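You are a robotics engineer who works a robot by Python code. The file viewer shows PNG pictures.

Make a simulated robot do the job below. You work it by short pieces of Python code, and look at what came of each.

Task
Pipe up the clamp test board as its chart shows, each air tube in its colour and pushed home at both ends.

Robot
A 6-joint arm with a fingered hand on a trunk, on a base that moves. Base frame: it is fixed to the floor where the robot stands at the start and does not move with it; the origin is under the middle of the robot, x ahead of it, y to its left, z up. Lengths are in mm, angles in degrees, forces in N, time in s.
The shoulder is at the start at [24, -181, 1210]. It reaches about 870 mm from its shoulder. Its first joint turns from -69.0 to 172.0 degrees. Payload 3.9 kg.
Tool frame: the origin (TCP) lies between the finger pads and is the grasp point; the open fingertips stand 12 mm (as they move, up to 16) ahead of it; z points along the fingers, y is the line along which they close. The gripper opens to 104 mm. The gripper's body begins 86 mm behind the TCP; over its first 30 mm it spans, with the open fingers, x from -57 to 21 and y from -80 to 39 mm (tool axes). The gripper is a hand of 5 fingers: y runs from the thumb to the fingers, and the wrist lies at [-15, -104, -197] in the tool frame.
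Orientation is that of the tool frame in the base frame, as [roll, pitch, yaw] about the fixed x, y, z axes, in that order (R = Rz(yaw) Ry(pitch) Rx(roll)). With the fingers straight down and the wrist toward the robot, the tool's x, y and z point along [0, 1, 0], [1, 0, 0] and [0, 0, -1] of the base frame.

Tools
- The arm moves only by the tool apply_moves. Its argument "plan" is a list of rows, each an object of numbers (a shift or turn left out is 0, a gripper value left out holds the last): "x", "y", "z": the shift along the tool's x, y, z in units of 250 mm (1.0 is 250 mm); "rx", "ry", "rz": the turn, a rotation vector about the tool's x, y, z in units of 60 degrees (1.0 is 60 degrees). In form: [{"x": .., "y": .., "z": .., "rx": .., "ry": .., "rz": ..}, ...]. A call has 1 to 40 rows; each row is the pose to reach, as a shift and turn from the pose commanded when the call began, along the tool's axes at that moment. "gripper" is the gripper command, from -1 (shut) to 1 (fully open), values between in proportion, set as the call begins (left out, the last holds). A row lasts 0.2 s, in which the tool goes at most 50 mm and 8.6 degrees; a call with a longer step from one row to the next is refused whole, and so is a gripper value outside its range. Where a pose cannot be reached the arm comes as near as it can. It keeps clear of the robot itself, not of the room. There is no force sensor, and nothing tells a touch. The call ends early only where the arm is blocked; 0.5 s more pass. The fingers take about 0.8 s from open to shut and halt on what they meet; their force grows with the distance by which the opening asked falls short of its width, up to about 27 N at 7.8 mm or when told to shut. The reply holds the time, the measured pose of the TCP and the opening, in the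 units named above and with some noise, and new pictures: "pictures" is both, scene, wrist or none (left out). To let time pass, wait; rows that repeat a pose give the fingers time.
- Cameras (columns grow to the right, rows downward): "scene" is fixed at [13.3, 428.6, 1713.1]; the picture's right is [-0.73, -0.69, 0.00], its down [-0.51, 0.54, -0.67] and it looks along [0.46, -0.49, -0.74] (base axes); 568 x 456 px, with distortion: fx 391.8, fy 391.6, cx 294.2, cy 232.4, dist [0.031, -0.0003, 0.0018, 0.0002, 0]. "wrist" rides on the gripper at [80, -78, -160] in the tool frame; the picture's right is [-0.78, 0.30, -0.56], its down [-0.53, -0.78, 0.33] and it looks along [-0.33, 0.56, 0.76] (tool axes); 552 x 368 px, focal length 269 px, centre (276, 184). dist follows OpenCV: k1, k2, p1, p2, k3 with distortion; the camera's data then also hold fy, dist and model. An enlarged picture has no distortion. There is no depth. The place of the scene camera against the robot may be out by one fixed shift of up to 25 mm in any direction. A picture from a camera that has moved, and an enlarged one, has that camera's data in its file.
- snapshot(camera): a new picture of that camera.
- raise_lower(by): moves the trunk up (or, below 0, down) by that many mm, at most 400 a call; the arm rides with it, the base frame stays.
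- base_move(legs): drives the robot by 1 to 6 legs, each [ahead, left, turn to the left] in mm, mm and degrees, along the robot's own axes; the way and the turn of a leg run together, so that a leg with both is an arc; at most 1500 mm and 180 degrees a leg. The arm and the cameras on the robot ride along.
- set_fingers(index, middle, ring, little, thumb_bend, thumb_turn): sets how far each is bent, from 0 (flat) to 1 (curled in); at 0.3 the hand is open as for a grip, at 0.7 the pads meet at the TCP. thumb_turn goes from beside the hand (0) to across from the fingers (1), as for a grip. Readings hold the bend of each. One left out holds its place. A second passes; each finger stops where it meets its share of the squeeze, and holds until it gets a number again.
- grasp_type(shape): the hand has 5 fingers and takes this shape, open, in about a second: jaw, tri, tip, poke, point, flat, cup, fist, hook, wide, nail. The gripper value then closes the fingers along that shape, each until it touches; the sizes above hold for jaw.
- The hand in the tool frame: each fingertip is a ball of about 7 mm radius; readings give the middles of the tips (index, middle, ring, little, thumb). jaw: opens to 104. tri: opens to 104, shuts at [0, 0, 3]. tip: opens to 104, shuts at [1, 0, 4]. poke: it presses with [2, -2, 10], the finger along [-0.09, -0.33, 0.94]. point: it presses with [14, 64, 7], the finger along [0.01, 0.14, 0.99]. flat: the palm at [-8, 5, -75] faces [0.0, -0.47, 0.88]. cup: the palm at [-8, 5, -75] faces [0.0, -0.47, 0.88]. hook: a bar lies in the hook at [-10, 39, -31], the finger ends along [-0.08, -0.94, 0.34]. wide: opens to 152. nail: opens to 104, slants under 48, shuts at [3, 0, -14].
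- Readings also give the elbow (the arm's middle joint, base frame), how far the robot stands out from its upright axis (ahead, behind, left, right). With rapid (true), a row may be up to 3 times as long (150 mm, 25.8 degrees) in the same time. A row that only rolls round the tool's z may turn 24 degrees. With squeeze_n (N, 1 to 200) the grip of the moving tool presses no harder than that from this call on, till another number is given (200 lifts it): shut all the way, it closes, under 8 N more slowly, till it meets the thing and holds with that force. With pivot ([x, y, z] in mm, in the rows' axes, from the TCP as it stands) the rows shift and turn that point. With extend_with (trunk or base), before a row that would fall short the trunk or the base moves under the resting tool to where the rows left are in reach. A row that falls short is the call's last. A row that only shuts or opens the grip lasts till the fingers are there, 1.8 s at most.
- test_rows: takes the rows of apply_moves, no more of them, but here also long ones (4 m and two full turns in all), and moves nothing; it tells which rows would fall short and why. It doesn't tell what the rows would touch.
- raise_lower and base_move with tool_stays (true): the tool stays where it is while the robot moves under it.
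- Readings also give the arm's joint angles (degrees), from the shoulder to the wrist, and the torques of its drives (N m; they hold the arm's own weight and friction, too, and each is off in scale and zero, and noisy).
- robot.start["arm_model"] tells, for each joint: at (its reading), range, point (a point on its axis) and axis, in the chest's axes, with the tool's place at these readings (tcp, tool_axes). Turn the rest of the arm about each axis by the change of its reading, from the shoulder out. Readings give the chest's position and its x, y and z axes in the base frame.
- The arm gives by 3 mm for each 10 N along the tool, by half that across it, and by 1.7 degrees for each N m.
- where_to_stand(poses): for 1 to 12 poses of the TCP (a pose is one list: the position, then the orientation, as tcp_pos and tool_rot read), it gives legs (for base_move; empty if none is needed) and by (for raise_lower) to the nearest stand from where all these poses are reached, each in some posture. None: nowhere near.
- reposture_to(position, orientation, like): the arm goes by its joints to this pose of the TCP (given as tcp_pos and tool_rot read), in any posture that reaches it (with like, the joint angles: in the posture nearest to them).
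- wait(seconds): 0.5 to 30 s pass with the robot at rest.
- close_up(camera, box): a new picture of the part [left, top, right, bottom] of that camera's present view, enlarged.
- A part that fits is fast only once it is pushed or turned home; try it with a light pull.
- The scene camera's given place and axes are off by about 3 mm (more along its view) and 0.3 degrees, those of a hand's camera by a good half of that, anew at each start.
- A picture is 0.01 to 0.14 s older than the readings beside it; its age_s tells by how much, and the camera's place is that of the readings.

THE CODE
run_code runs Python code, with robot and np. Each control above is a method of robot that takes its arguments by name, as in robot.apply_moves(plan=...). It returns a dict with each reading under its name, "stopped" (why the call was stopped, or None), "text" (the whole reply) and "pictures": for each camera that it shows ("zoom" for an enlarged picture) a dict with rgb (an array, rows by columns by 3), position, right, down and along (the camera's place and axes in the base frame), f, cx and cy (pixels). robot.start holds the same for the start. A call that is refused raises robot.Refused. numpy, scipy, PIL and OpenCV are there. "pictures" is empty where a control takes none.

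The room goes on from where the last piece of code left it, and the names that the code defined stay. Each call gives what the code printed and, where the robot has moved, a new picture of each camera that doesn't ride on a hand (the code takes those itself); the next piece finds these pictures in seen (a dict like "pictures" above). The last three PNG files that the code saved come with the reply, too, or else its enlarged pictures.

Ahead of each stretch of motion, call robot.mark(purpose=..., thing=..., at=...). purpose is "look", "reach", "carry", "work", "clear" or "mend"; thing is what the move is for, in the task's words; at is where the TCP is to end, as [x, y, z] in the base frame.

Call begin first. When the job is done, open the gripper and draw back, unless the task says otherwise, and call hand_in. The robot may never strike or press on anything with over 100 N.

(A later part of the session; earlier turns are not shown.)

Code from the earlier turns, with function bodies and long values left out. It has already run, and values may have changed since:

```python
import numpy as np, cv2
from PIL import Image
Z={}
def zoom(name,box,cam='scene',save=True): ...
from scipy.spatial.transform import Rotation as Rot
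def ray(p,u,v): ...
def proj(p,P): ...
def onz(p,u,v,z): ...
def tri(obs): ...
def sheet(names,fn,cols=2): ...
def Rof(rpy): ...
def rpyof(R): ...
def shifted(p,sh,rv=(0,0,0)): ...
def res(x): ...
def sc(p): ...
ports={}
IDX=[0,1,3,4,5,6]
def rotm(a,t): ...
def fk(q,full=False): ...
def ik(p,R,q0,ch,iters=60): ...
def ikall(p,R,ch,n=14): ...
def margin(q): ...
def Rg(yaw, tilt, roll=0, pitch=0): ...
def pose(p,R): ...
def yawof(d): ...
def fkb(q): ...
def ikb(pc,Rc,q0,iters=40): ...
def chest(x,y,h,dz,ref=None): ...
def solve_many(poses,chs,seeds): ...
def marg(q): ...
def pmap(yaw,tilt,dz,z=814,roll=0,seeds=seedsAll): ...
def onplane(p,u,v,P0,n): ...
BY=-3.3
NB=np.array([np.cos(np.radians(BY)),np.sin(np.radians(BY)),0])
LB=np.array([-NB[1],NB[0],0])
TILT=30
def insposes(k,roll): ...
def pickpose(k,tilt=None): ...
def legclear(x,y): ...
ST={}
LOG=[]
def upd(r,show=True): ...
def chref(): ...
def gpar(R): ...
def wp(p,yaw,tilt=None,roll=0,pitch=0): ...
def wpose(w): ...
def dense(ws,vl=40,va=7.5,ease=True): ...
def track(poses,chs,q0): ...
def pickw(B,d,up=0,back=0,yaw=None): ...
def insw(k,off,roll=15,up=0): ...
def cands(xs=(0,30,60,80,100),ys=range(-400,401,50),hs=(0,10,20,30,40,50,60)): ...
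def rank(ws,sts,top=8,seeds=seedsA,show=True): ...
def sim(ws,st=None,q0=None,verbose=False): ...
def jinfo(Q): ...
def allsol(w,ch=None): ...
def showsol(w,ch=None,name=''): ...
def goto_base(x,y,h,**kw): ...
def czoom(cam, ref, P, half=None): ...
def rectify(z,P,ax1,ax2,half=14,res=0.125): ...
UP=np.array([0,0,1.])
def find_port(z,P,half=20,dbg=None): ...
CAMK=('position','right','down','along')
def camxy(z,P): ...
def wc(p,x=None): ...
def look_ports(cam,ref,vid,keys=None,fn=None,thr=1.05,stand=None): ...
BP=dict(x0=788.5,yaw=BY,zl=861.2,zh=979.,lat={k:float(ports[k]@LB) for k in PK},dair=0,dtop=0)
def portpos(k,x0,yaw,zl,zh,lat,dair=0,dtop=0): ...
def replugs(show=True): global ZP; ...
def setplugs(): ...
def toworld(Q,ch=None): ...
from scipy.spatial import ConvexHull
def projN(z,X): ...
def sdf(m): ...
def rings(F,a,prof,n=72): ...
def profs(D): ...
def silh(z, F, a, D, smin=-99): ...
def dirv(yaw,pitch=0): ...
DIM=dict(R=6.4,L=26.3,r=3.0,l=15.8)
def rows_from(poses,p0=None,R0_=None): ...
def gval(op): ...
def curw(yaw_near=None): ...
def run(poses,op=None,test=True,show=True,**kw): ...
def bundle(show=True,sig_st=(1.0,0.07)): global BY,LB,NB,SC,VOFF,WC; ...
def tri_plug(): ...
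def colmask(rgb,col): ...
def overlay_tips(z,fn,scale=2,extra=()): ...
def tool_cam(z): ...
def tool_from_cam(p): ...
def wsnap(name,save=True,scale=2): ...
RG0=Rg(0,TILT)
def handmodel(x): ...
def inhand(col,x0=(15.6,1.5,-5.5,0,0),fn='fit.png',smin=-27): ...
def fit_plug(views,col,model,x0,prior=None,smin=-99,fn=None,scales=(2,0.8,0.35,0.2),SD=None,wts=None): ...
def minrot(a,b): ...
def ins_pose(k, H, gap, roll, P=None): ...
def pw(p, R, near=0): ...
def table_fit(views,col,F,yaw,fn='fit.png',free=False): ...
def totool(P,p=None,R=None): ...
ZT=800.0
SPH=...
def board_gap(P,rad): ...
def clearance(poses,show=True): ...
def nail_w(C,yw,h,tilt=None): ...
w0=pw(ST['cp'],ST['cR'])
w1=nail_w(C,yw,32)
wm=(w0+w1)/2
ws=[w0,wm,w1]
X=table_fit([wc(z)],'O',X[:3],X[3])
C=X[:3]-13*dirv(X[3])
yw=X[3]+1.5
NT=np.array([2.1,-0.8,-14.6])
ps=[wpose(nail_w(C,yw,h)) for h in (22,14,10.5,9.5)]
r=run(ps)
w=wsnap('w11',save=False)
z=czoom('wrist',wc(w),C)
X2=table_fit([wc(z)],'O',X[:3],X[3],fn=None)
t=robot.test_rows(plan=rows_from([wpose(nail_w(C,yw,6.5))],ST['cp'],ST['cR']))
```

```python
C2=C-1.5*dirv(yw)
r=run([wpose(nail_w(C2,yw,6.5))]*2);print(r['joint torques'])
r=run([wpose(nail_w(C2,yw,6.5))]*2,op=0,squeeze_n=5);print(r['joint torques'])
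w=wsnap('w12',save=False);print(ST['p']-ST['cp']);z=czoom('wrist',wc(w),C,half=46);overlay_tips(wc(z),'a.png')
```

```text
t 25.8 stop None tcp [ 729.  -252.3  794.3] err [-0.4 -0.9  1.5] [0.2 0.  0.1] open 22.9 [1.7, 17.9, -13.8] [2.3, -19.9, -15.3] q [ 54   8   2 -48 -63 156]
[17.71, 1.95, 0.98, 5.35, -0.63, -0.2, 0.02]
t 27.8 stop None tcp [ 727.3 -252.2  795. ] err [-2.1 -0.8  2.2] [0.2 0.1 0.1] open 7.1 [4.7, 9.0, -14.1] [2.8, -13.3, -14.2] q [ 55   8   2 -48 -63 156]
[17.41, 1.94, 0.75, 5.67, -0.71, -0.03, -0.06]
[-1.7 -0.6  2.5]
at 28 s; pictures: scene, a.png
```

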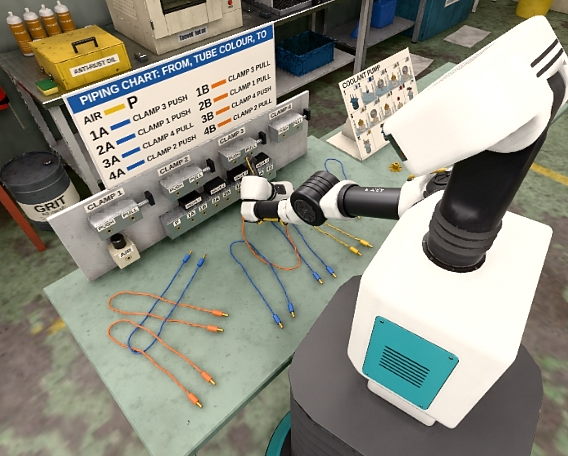

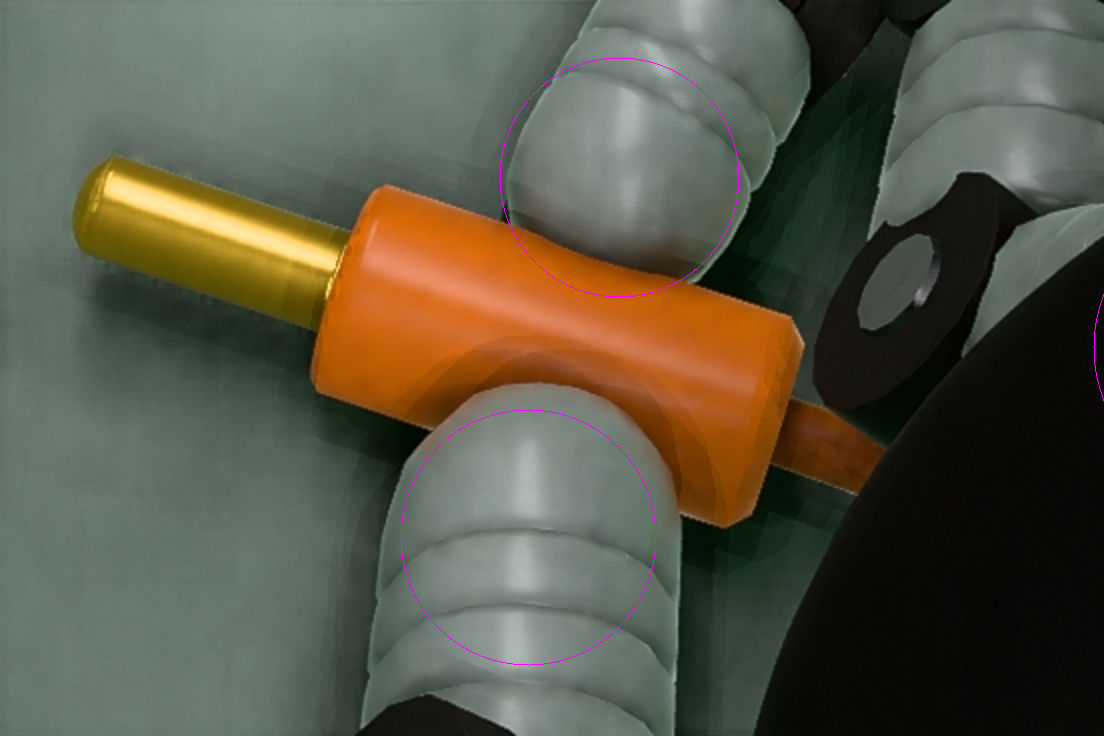

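```python
r=run([wpose(nail_w(C2-0.15*h*NB,yw,6.5+h)) for h in (8,16,24,32,40)])
def tipmid(): return RG0@((ST['tips'][0]+ST['tips'][4])/2)
def inhand(col,x0=None,fn='fit.png',pitches=(0,8,-8),show=True):
    w=wsnap('wh',save=False);m=tipmid();z=czoom('wrist',wc(w),ST['p']+ST['R']@RG0.T@(m+[9,0,-2]));zt=tool_cam(z);SD=[sdf(colmask(zt['rgb'],col))]
    dt=RG0@(ST['tips'][4]-ST['tips'][0]);y0=-np.degrees(np.arctan2(dt[0],dt[1]))
    def prior(x):
        c=x[:3]-13*dirv(x[3],x[4]);return np.array([(c[1]-m[1]+0.7)/1.5,(c[2]-m[2]+2)/2.5,(x[3]-y0)/8,x[4]/20])
    best=None
    starts=[np.array(x0,float)] if x0 is not None else []
    starts+=[np.r_[m+[dx,-0.7,-2]+14*dirv(y0,pt),y0,pt] for pt in pitches for dx in (0,)]
    for xx in starts:
        x,g=fit_plug([zt],col,handmodel,xx,prior,SD=SD);c=fit_plug.cost
        if show>1: print('  ',np.round(x,2).tolist(),round(g,3),round(c,2))
        if best is None or g>best[1]: best=(x,g)
    x,g=fit_plug([zt],col,handmodel,best[0],prior,fn=fn,scales=(0.35,0.2),SD=SD);ST['zt']=zt
    print('in hand',np.round(x,1).tolist(),round(g,2),'tip',x[:3]+15.8*dirv(x[3],x[4]),'mid-tips',x[:3]-13*dirv(x[3],x[4])-m,'y0 %.1f'%y0);return x
H=inhand('O',show=2)
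```

```text
t 29.2 stop None tcp [ 723.6 -250.7  831.2] err [ 0.2  0.5 -1.6] [0.2 0.1 0. ] open 6.5 [4.7, 9.0, -14.1] [1.9, -12.2, -14.3] q [ 43   8  34 -42 -78 142]
   [10.71, 0.84, 9.16, 2.52, 4.0] 0.751 33.59
   [10.7, 0.85, 9.18, 2.52, 4.0] 0.751 33.59
   [10.71, 0.84, 9.17, 2.53, 4.02] 0.751 33.59
in hand [10.7, 0.9, 9.2, 2.5, 4.0] 0.75 tip [26.4  1.6 10.3] mid-tips [ 2.  -1.3 -5.7] y0 6.8
at 29 s; pictures: scene, fit.png
```

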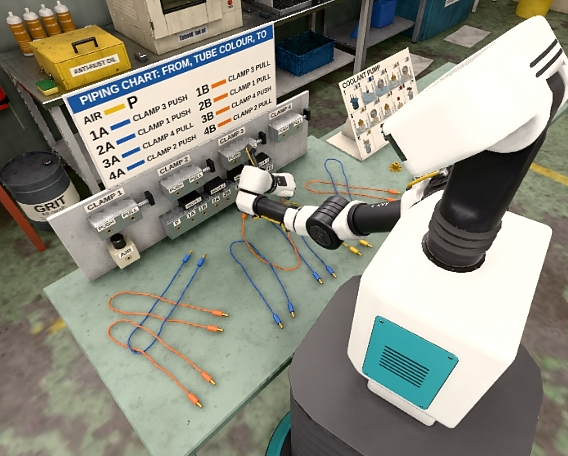

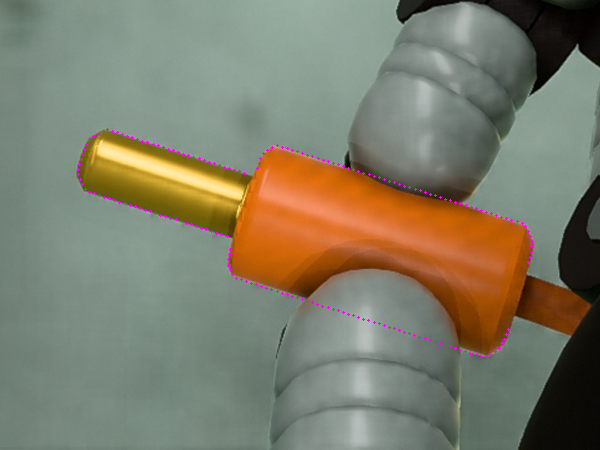

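```python
zt0=tool_cam(z)
x,g=fit_plug([zt0],'O',handmodel,H+[0,0,1,0,-3],fn='a.png');print('before lift',np.round(x,2),g,'world',Z['w12']['tp']+Z['w12']['tR']@handmodel(x)[0])
x,g=fit_plug([ST['zt']],'O',handmodel,H);print('after lift',np.round(x,2),g)
H2=inhand('O',H,pitches=())
```

```text
before lift [10.5  0.9 10.2  1.2  2.8] 0.7929292929292929 world [ 737.5 -256.   805.5]
after lift [10.7  0.7  8.9  2.8  4.5] 0.7755102040816326
in hand [10.7, 0.9, 9.3, 2.5, 4.1] 0.74 tip [26.4  1.6 10.4] mid-tips [ 2.  -1.3 -5.6] y0 6.8
at 29 s; pictures: a.png, fit.png
```

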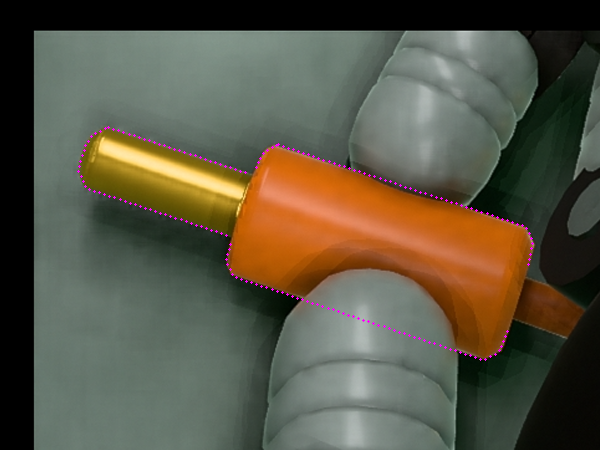

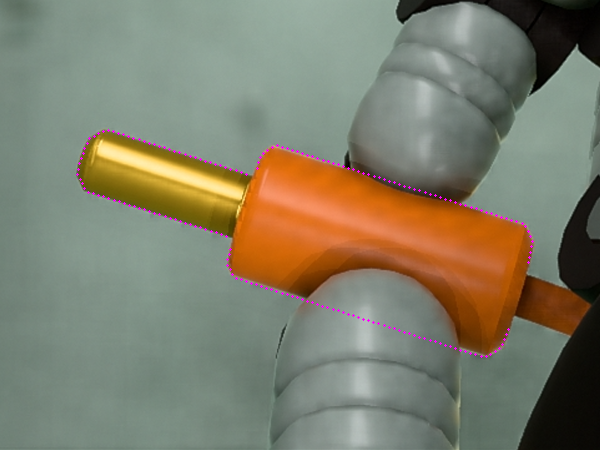

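```python
H=H2;ROLL=30
clearance([ins_pose('4B',H,g_,ROLL) for g_ in (10,0,-16,-19)])
pe,Re=ins_pose('4B',H,10,ROLL);we=pw(pe,Re);print(we)
w0=pw(ST['cp'],ST['cR']);wn=we.copy();wn[:3]-=9*NB;wn[3:]=0.25*w0[3:]+0.75*we[3:]
ws=[w0,wn,we];sim(ws);ps=[wpose(w) for w in dense(ws,20,6)];clearance(ps)
robot.mark(purpose='carry',thing='orange air tube plug to port 4B',at=ins_pose('4B',H,-16,ROLL)[0].tolist())
r=run(ps+ps[-1:])
def stereo(k,col,H,fn='fit.png',scene=True):
    w=wsnap('wh',save=False);F,a,_=handmodel(H);Pw=ST['p']+ST['R']@F
    zw=czoom('wrist',wc(w),Pw+4*NB);zt=tool_cam(zw);views=[zt]
    if scene:
        zs=sc(czoom('scene',sc(Z['s0']),Pw));q=dict(zs);q['position']=ST['R'].T@(zs['position']-ST['p'])
        for k_ in CAMK[1:]: q[k_]=ST['R'].T@zs[k_]
        views.append(q)
    ST['views']=views;ST['zw']=zw
    return views
views=stereo('4B','O',H)
x,g=fit_plug(views[:1],'O',handmodel,H);print('wrist only',np.round(x,2),g)
x,g=fit_plug(views,'O',handmodel,x,fn='fit.png');print('both',np.round(x,2),g,fit_plug.each)
Image.fromarray(views[1]['rgb']).resize((1136,906),Image.BICUBIC).save('a.png')
Image.fromarray(views[0]['rgb']).resize((1104,736),Image.BICUBIC).save('b.png')
```

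```text
clear board/table {'cam': (29, 232), 'stalk': (40, 229), 'body': (22, 85), 'thumbbase': (11, 104), 'knuck': (22, 50), 'wrist': (55, 191), 'little': (56, 49), 'ring': (38, 41), 'mid': (23, 40)}
[ 746.2 -265.3  847.5   -5.3   24.5   29.9    0. ]
rows 7 marg 32 sv 0.24 err 0.000 end [ 38  23  52   8 -72 107]
clear board/table {'cam': (25, 206), 'stalk': (55, 195), 'body': (51, 69), 'thumbbase': (40, 74), 'knuck': (51, 50), 'wrist': (66, 145), 'little': (85, 41), 'ring': (67, 41), 'mid': (52, 40)}
t 31.5 stop None tcp [ 746.  -265.8  847.6] err [-0.2 -0.5  0.1] [ 0.1 -0.1 -0.1] open 6.5 [4.7, 9.0, -14.1] [1.9, -12.2, -14.3] q [ 38  22  54   7 -74 108]
wrist only [10.7  1.   9.8  2.5  5.9] 0.7806122448979592
both [10.4  2.  11.8  0.1  1.1] 0.40336134453781514 [0.7, 0.22]
at 32 s; pictures: scene, fit.png, a.png, b.png
```

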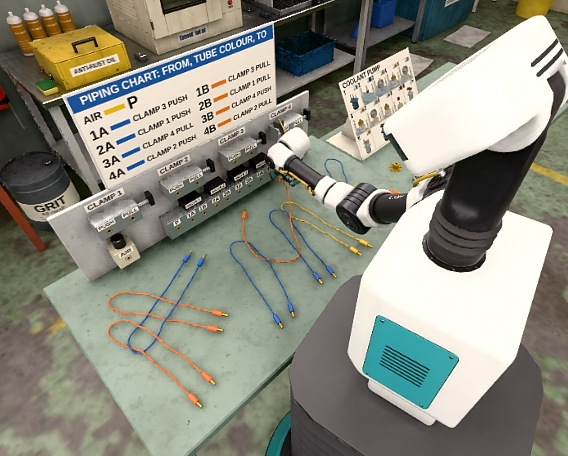

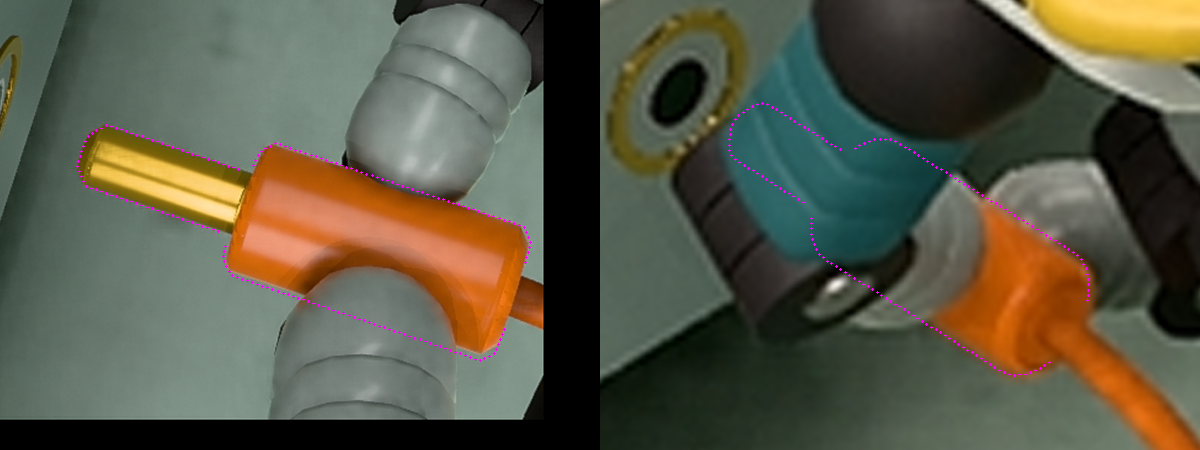

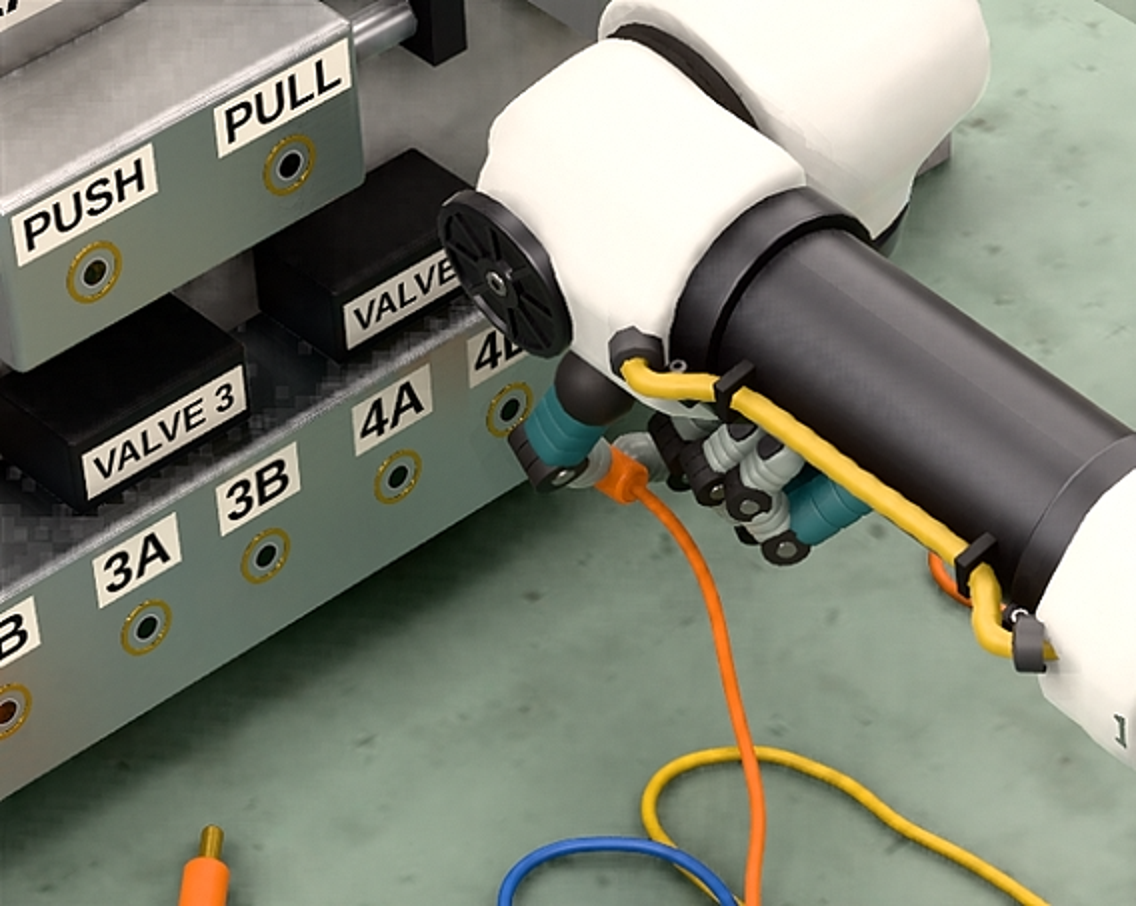

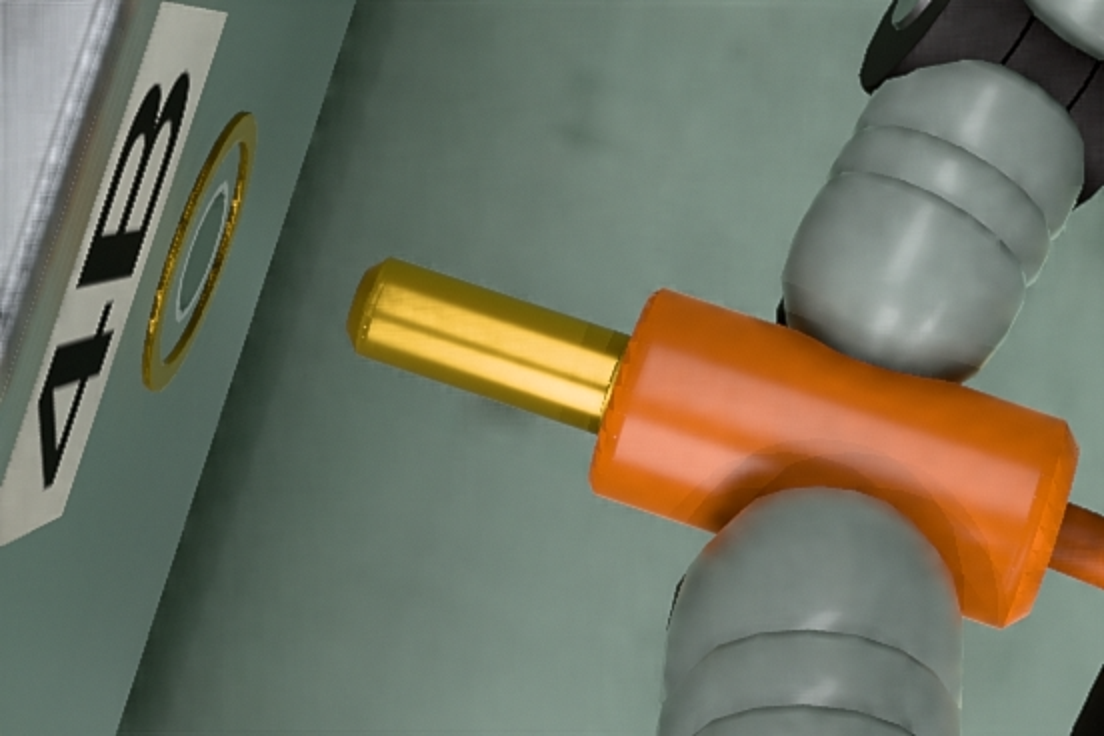

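```python
def port_now(k,z,fn=None):
    # the port as this wrist picture shows it: only the offset across both the ray and the pin is taken over
    zc=wc(z);P,sco,im=find_port(zc,ports[k],half=14)
    if fn: Image.fromarray(im).save(fn)
    if P is None or sco<0.8: print('port not seen',sco);return ports[k]
    e=np.cross(NB,ports[k]-zc['position']);e/=np.linalg.norm(e);d=(P-ports[k])@e
    print('port',k,'score %.2f'%sco,'across %.2f'%d,'raw',P-ports[k]);return ports[k]+d*e
zp=czoom('wrist',wc(Z['wh']),ports['4B']);Pk=port_now('4B',zp,'a.png')
H=np.array([10.6,1.5,10.9,1.5,3.2])
def comp(pose):
    # aim for a wanted pose, less the standing error of the arm
    return pose[0]-ST['e'][0],ST['e'][1].T@pose[1]
def seterr(f=1.0): ST['e']=(f*(ST['p']-ST['cp']),Rot.from_rotvec(f*Rot.from_matrix(ST['R']@ST['cR'].T).as_rotvec()).as_matrix())
seterr();print(ST['e'][0])
robot.mark(purpose='work',thing='push orange air tube plug into port 4B',at=ins_pose('4B',H,-16,ROLL)[0].tolist())
r=run([comp(ins_pose('4B',H,g_,ROLL,Pk)) for g_ in (6,2,-1,-4,-7)]);print(r['joint torques'])
def peek(k,H,fn='a.png',scene=True):
    w=wsnap('wh',save=False);F,a,_=handmodel(H);Pw=ST['p']+ST['R']@F
    zw=wc(czoom('wrist',wc(w),Pw-3*NB));im=np.array(Image.fromarray(zw['rgb']).resize((828,552),Image.BICUBIC))
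    pb,pp=profs(DIM)
    for pr in(pb,pp):
        U=projN(zw,rings(Pw,ST['R']@a,pr));cv2.polylines(im,[((U[ConvexHull(U).vertices]+.5)*1.5-.5).round().astype(np.int32)],True,(255,0,255),1)
    if scene:
        zs=czoom('scene',sc(Z['s0']),Pw-10*NB);im=np.hstack([im,np.array(Image.fromarray(zs['rgb']).resize((692,552),Image.BICUBIC))])
    Image.fromarray(im).save(fn);ST['zw']=zw
    print('face gap by the hand %.1f'%((ports[k]-Pw)@NB),'err',np.array([NB,LB,UP])@(ST['p']-ST['cp']))
peek('4B',H,'b.png')
```

```text
port 4B score 0.86 across 0.01 raw [-0.  -0.2  2.3]
[ 0.8  0.4 -0.5]
t 33.0 stop None tcp [ 761.3 -265.8  845.3] err [-1.3  0.4 -0.8] [-0.1  0.2 -0.2] open 6.5 [4.7, 9.0, -14.1] [1.9, -12.2, -14.3] q [ 41  22  47   6 -69 106]
[18.86, 6.36, 0.64, 7.87, -1.17, 0.86, 0.07]
face gap by the hand 10.1 err [-0.5  0.6 -1.1]
at 33 s; pictures: scene, a.png, b.png
```

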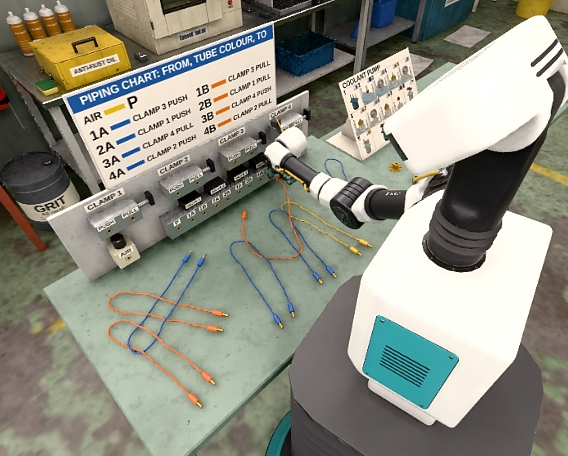

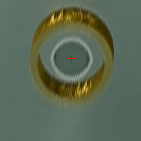

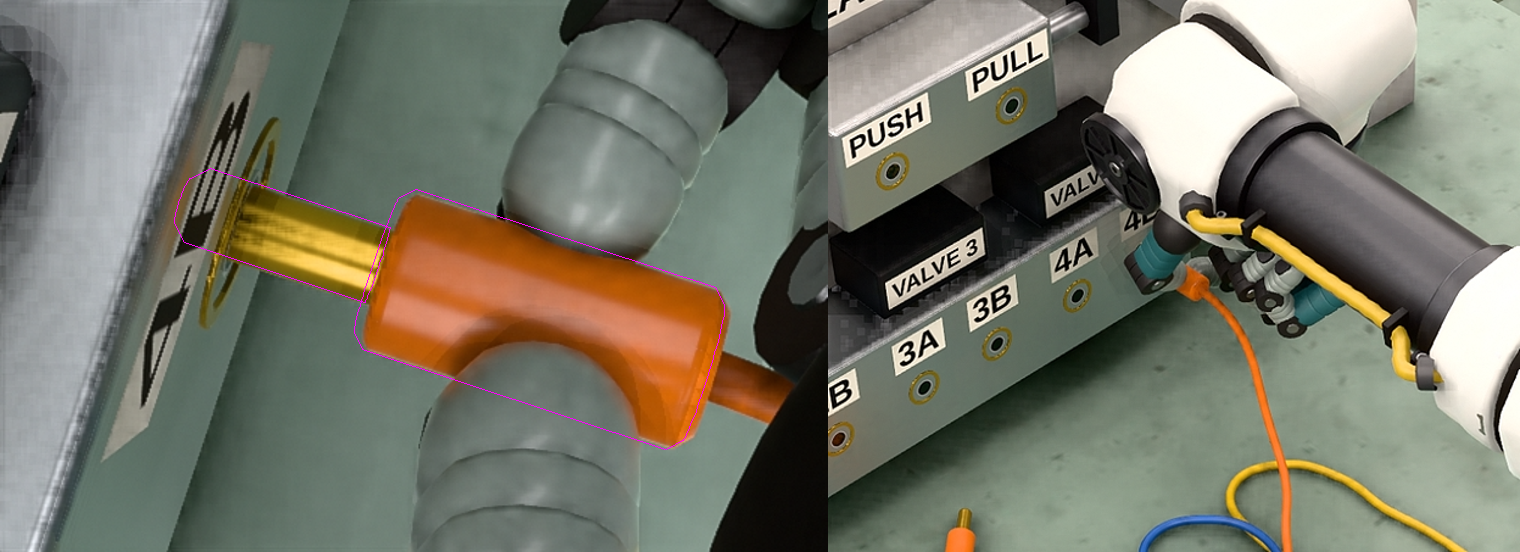

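```python
r=run([comp(ins_pose('4B',H,g_,ROLL,Pk)) for g_ in (-8,-11,-14,-17,-19)],op=0,squeeze_n=15);print(r['joint torques'])
peek('4B',H,'b.png')
```

```text
t 34.4 stop None tcp [ 772.3 -266.7  845.7] err [-2.3 -0.  -0.4] [ 0.   0.3 -0.3] open 5.1 [7.0, 9.0, -12.4] [-0.1, -11.8, -15.6] q [ 46  21  39   5 -66 105]
[21.39, 5.85, 0.48, 9.3, -1.0, 1.64, 0.04]
face gap by the hand -2.2 err [-0.3  1.  -0.3]
at 34 s; pictures: scene, b.png
```

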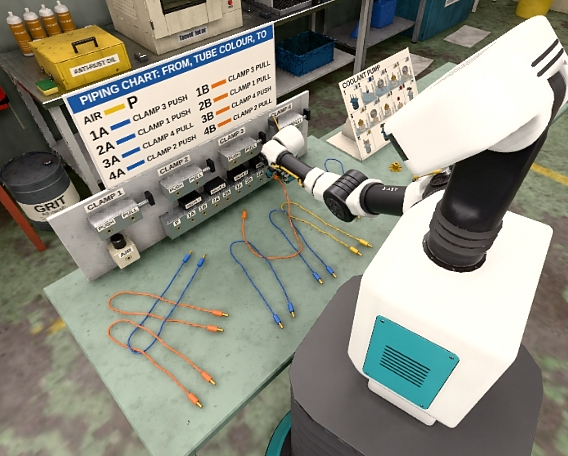

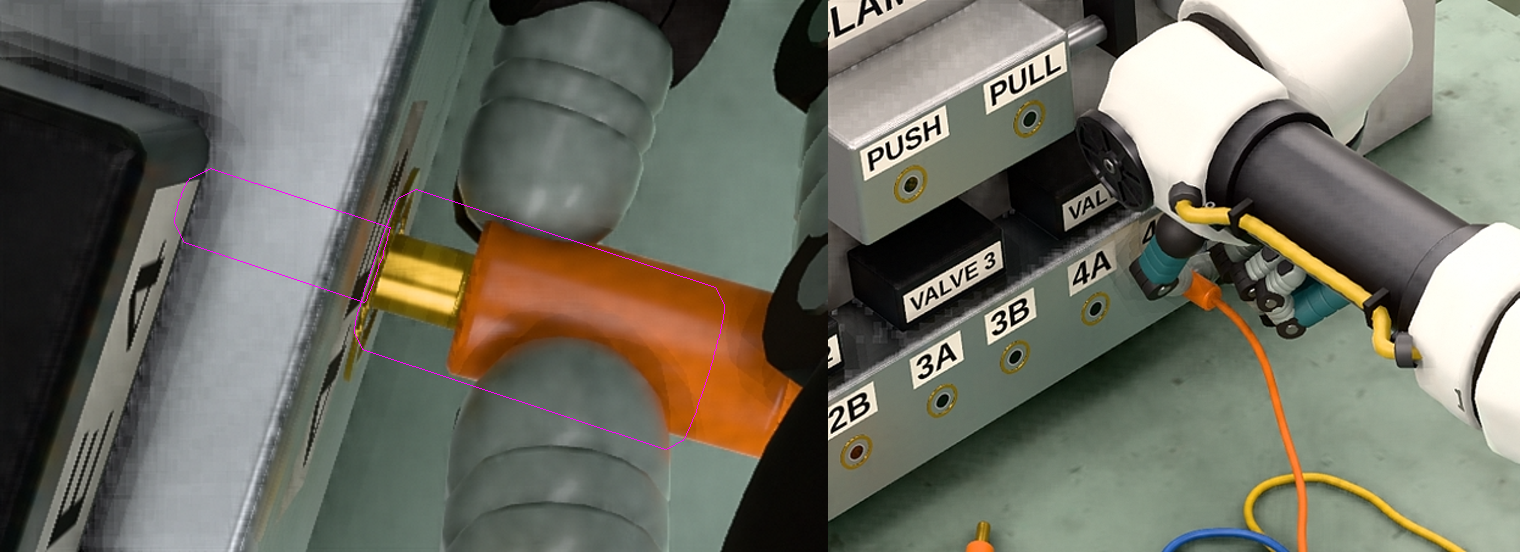

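```python
P_=lambda g_:comp(ins_pose('4B',H,g_,ROLL,Pk))
r=run([P_(g_) for g_ in (-17,-16,-10,-5.5)],op=20,squeeze_n=200);print(r['joint torques'])
peek('4B',H,'a.png')
r=run([P_(-5.5)]*2,op=0);print(r['joint torques'])
peek('4B',H,'b.png')
```

```text
t 35.8 stop None tcp [ 761.2 -266.4  846.7] err [ 0.1 -0.3  0.6] [-0.1  0.1 -0.1] open 21.0 [2.8, 18.0, -13.8] [1.8, -18.2, -15.0] q [ 41  22  48   6 -70 106]
[17.27, 6.89, 1.1, 7.76, -1.05, 0.3, -0.08]
face gap by the hand 10.3 err [ 0.8  0.5 -0.3]
t 37.5 stop None tcp [ 761.  -266.3  846.7] err [-0.1 -0.2  0.6] [-0.1  0.1  0. ] open 6.2 [3.1, 8.3, -12.7] [3.2, -12.5, -15.2] q [ 41  22  48   6 -70 106]
[17.68, 7.26, 0.57, 7.81, -1.04, 0.47, -0.03]
face gap by the hand 10.4 err [ 0.6  0.7 -0.2]
at 38 s; pictures: scene, a.png, b.png
```

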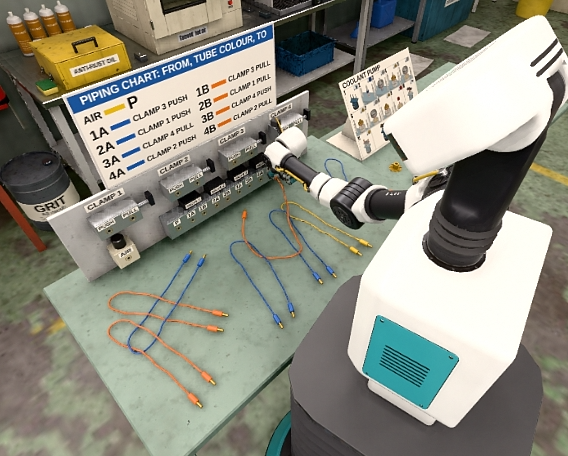

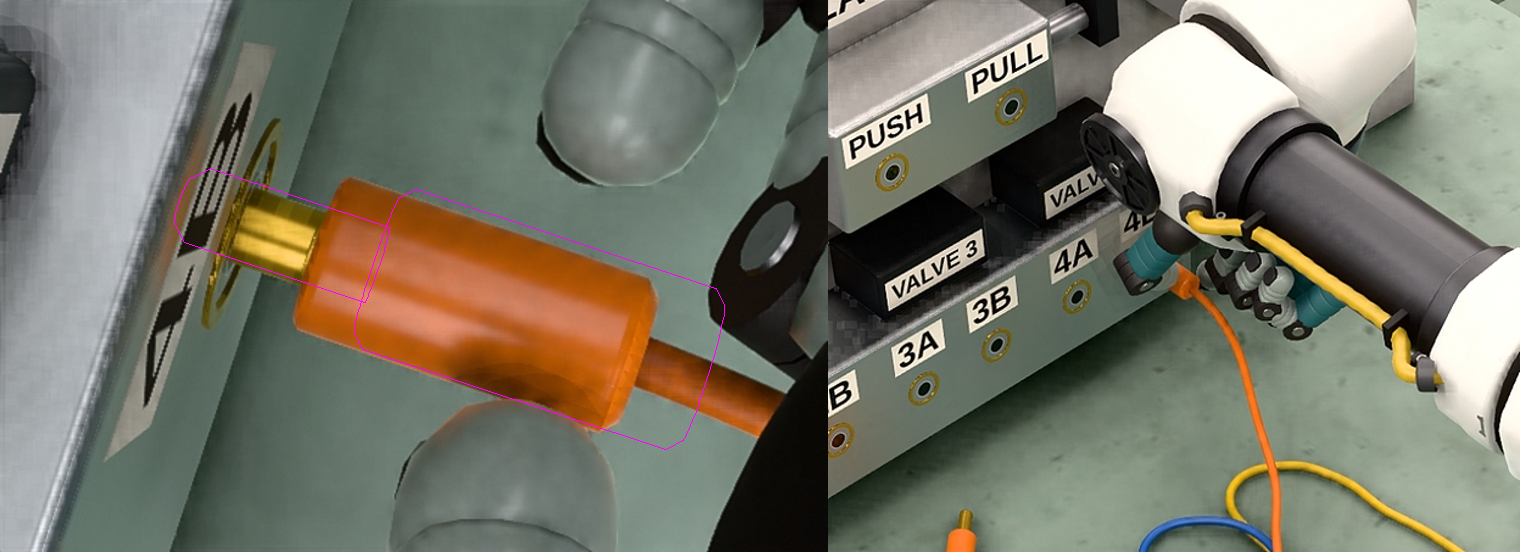

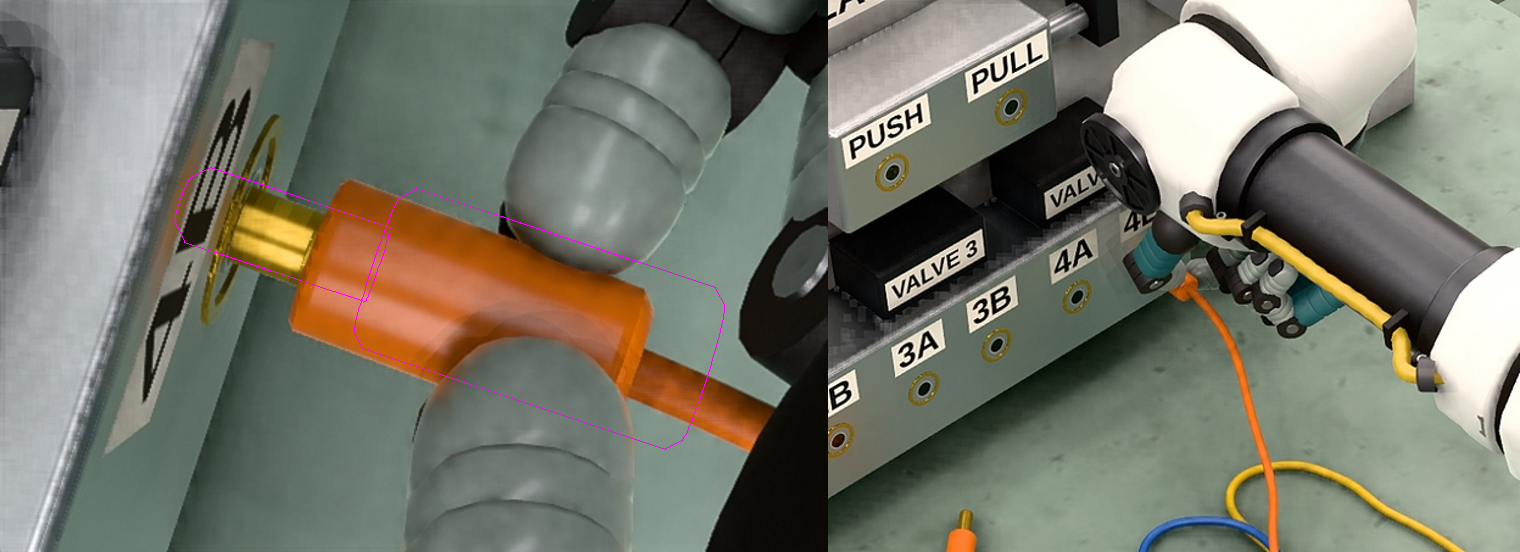

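```python
r=run([P_(g_) for g_ in (-9,-13,-16.5)]);print(r['joint torques'])
peek('4B',H,'b.png')
```

```text
t 38.6 stop None tcp [ 765.7 -267.4  844.8] err [-6.4 -0.8 -1.3] [-0.1  0.5 -0.2] open 5.1 [3.1, 8.3, -12.7] [1.4, -11.6, -16.2] q [ 44  21  42   5 -67 105]
[21.21, 6.57, 0.32, 10.12, -1.13, 2.16, 0.18]
face gap by the hand 4.9 err [-4.9 -0.4 -2. ]
at 39 s; pictures: scene, b.png
```

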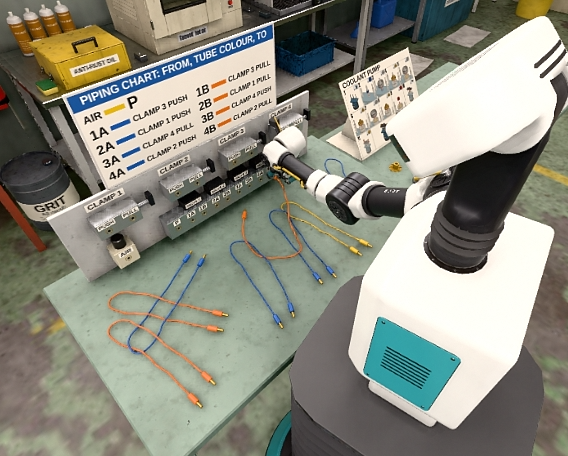

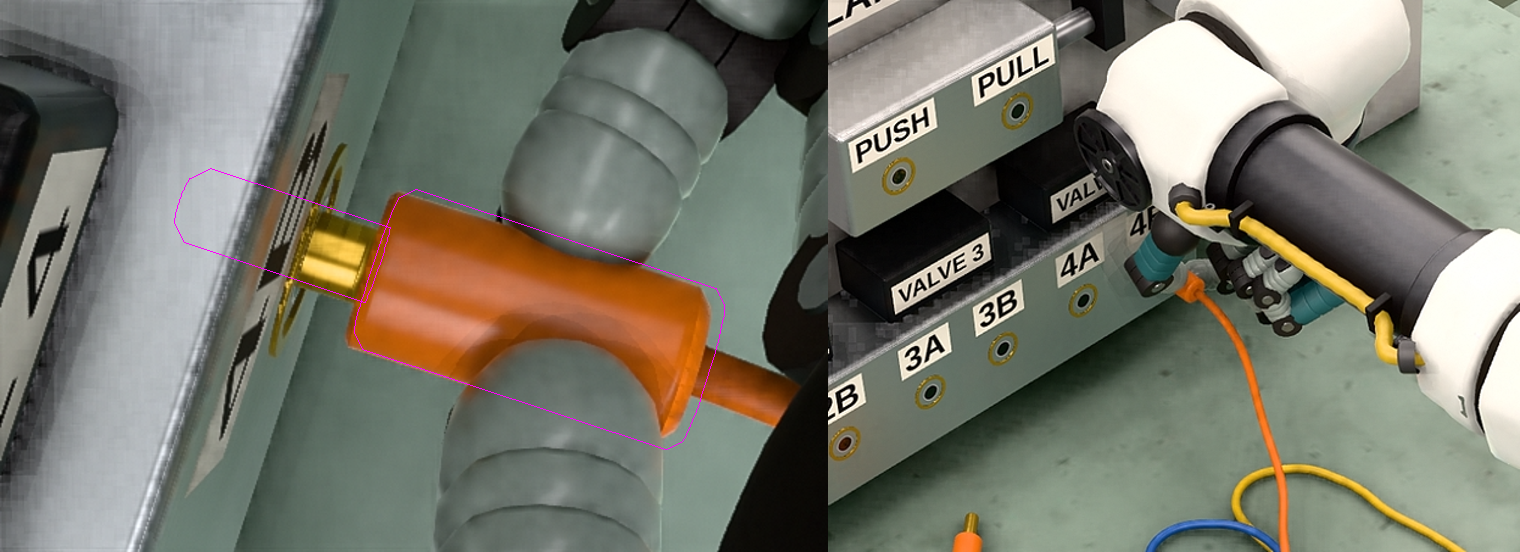

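```python
def force(t1,t0,q=None,pt=None):
    q=ST['q'] if q is None else q;pp,RR,pts,axs=fk(q,True);pc=pp+RR@np.array([2,0,-14.])
    J=np.cross(axs,pc-pts)/1000;dt=(np.array(t1)-np.array(t0))[IDX];W=np.array([1/1.0,1/1.0,1/0.4,1/0.15,1/0.15,1/0.1])
    F=np.linalg.lstsq(J*W[:,None],dt*W,rcond=None)[0];return np.array([NB,LB,UP])@(ST['ch'][1]@F)
tq=[l['joint torques'] for l in LOG[-6:]];print(tq)
print('now',force(tq[-1],tq[-2]),'first push',force(tq[-4],tq[-5]))
def seated_fit(k,col,gap0,fn='fit.png',z=None):
    # plug whose pin passes through the port: depth, two tilts and a small offset of the port
    zw=ST['zw'] if z is None else z;e=np.cross(NB,ports[k]-zw['position']);e/=np.linalg.norm(e)
    def model(x):
        a=dirv(BY+x[1],x[2]);return ports[k]+x[3]*e-x[0]*a,a,dict(DIM,l=max(1.5,x[0]-1))
    best=None
    for pt in (0,-6,6):
        x,g=fit_plug([zw],col,model,[gap0,0,pt,0],prior=lambda x:np.array([x[3]/1.0,x[1]/10,x[2]/15]))
        if best is None or g>best[1]: best=(x,g)
    x,g=fit_plug([zw],col,model,best[0],prior=lambda x:np.array([x[3]/1.0,x[1]/10,x[2]/15]),fn=fn,scales=(.35,.2));print('gap %.1f yaw %.1f pitch %.1f off %.1f'%tuple(x),round(g,2));return x
seated_fit('4B','O',5)
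Image.fromarray(ST['zw']['rgb']).resize((1104,736),Image.BICUBIC).save('a.png')
```

```text
[[17.39, 6.65, 0.74, 7.36, -1.17, 0.51, -0.11], [18.86, 6.36, 0.64, 7.87, -1.17, 0.86, 0.07], [21.39, 5.85, 0.48, 9.3, -1.0, 1.64, 0.04], [17.27, 6.89, 1.1, 7.76, -1.05, 0.3, -0.08], [17.68, 7.26, 0.57, 7.81, -1.04, 0.47, -0.03], [21.21, 6.57, 0.32, 10.12, -1.13, 2.16, 0.18]]
now [ 8.7 -0.3  0.5] first push [3.2 1.4 1.5]
gap 4.7 yaw -0.4 pitch 14.2 off -0.4 0.42
at 39 s; pictures: fit.png, a.png
```

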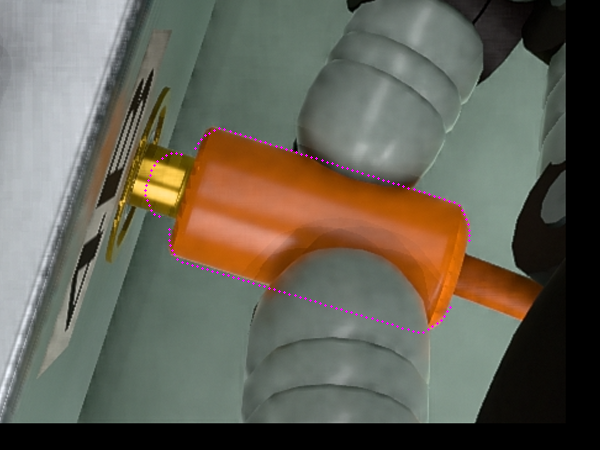

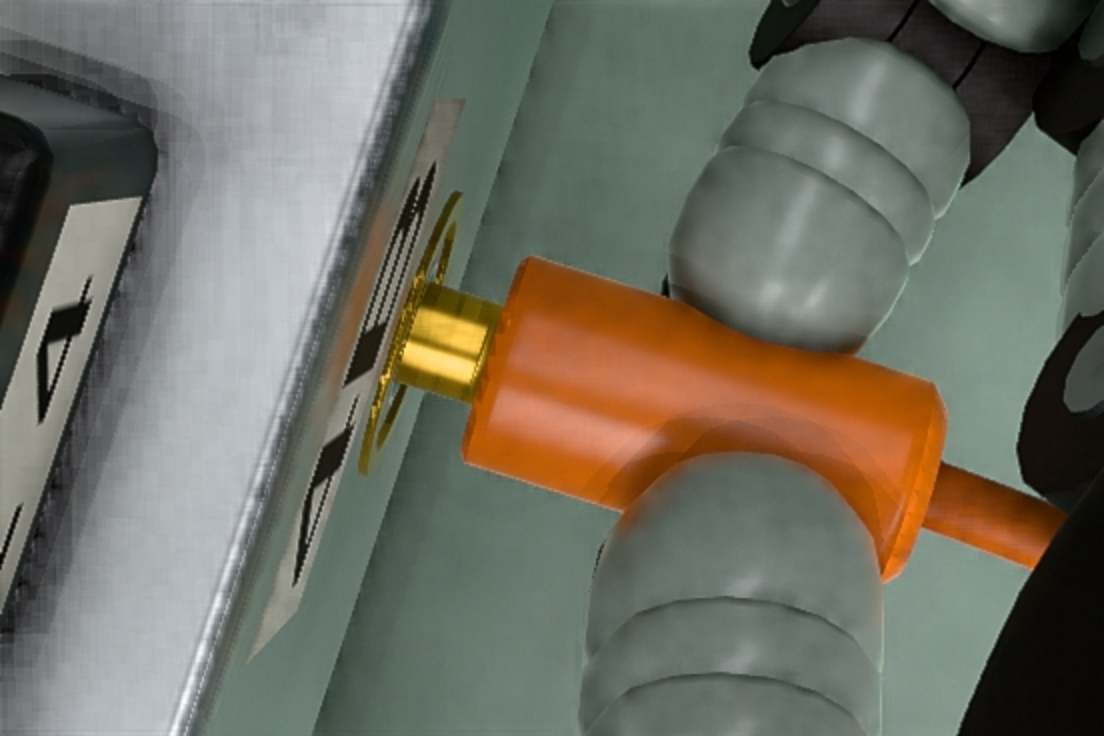

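```python
zs=sc(czoom('scene',sc(Z['s0']),ports['4B']-25*NB))
def seated_fit(k,col,gap0,views,fn='fit.png',x0=None):
    def model(x):
        a=dirv(BY+x[1],x[2]);return ports[k]+x[3]*LB+x[4]*UP-x[0]*a,a,dict(DIM,l=max(1.5,x[0]+2))
    pri=lambda x:np.array([x[3]/0.7,x[4]/0.7,x[1]/10,x[2]/15]);best=None;SD=[sdf(colmask(z['rgb'],col)) for z in views]
    for pt in (0,-6,6,12):
        x,g=fit_plug(views,col,model,[gap0,0,pt,0,0],prior=pri,SD=SD,smin=-99);print('  ',np.round(x,1),round(g,2),fit_plug.each)
        if best is None or g>best[1]: best=(x,g)
    x,g=fit_plug(views,col,model,best[0],prior=pri,fn=fn,scales=(.35,.2),SD=SD);print('gap %.1f yaw %.1f pitch %.1f off %.1f %.1f'%tuple(x),round(g,2));return x
x=seated_fit('4B','O',5,[ST['zw'],zs])
im=np.array(Image.fromarray(zs['rgb']).resize((568*4,453*4),Image.BICUBIC))
for s_ in (0,31):
    u=(proj(zs,ports['4B']-s_*NB)+.5)*4-.5;cv2.drawMarker(im,(int(u[0]),int(u[1])),(255,0,255),cv2.MARKER_CROSS,14,1);print(u)
Image.fromarray(im[600:1200,800:1500]).save('a.png')
print('tips about port',[np.array([NB,LB,UP])@(ST['p']+ST['R']@t-ports['4B']) for t in ST['tips'][[0,4]]])
```

```text
[ 4.2  0.1  1.5 -0.4 -0.8] 0.37 [0.55, 0.36]
   [ 4.1  0.1  0.6 -0.4 -1.1] 0.4 [0.58, 0.36]
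   [ 4.2  0.1  1.5 -0.4 -0.8] 0.37 [0.55, 0.36]
   [ 4.2  0.1  1.7 -0.4 -0.7] 0.36 [0.54, 0.36]
gap 4.1 yaw 0.2 pitch 0.6 off -0.4 -1.2 0.39
[1018.3  824.7]
[1166.3  926. ]
tips about port [array([-19.4, -10.2,  -4. ]), array([-21.8,   6. ,   8. ])]
at 39 s; pictures: fit.png, a.png
```

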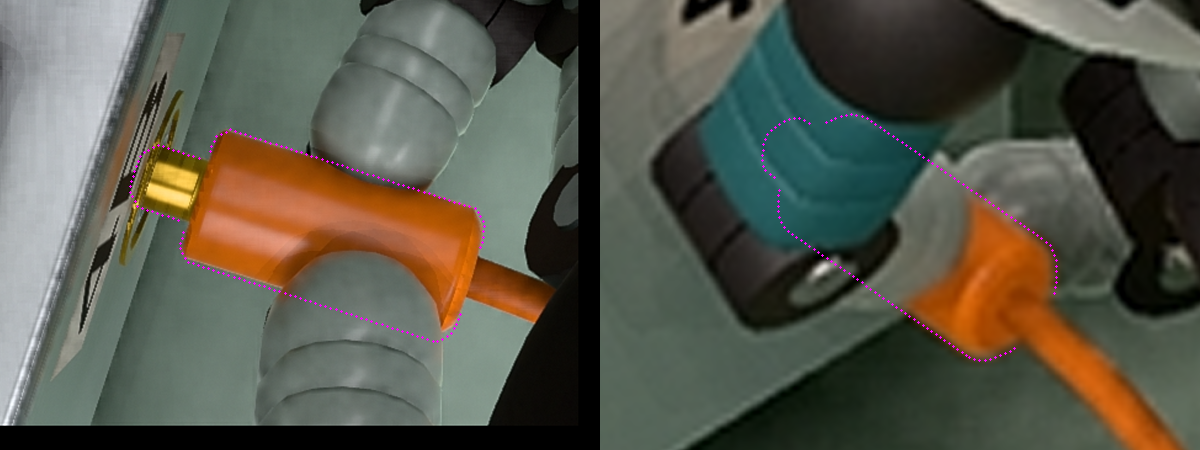

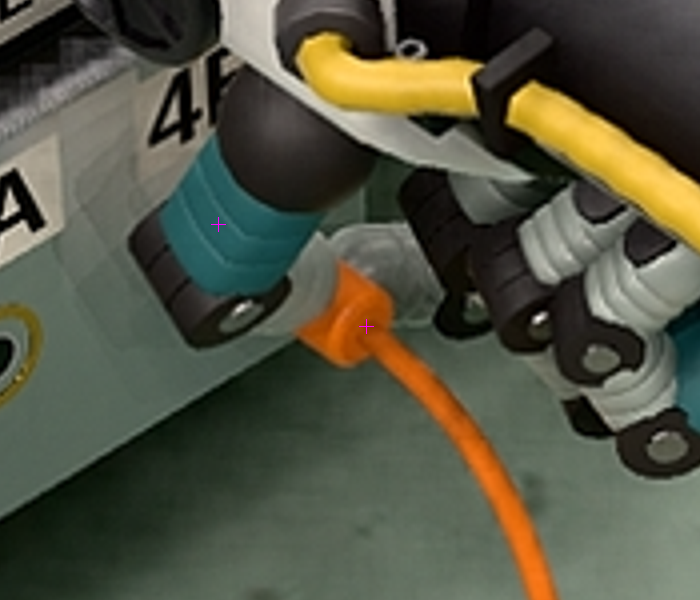

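```python
T0=LOG[-2]['joint torques']
r=run([P_(g_) for g_ in (-19.5,-22.5)]);print(r['joint torques'],force(r['joint torques'],T0))
peek('4B',H,'b.png')
```

```text
t 39.5 stop None tcp [ 771.  -266.6  844.6] err [-7.1  0.2 -1.5] [-0.   0.6 -0.3] open 5.1 [3.5, 8.8, -12.8] [-0.7, -12.3, -16.1] q [ 47  21  38   4 -66 105]
[23.73, 7.05, 0.61, 11.19, -1.29, 3.47, 0.46] [16.9 -2.5 -1.5]
face gap by the hand 1.7 err [-7.8  0.9 -2.8]
at 40 s; pictures: scene, b.png
```

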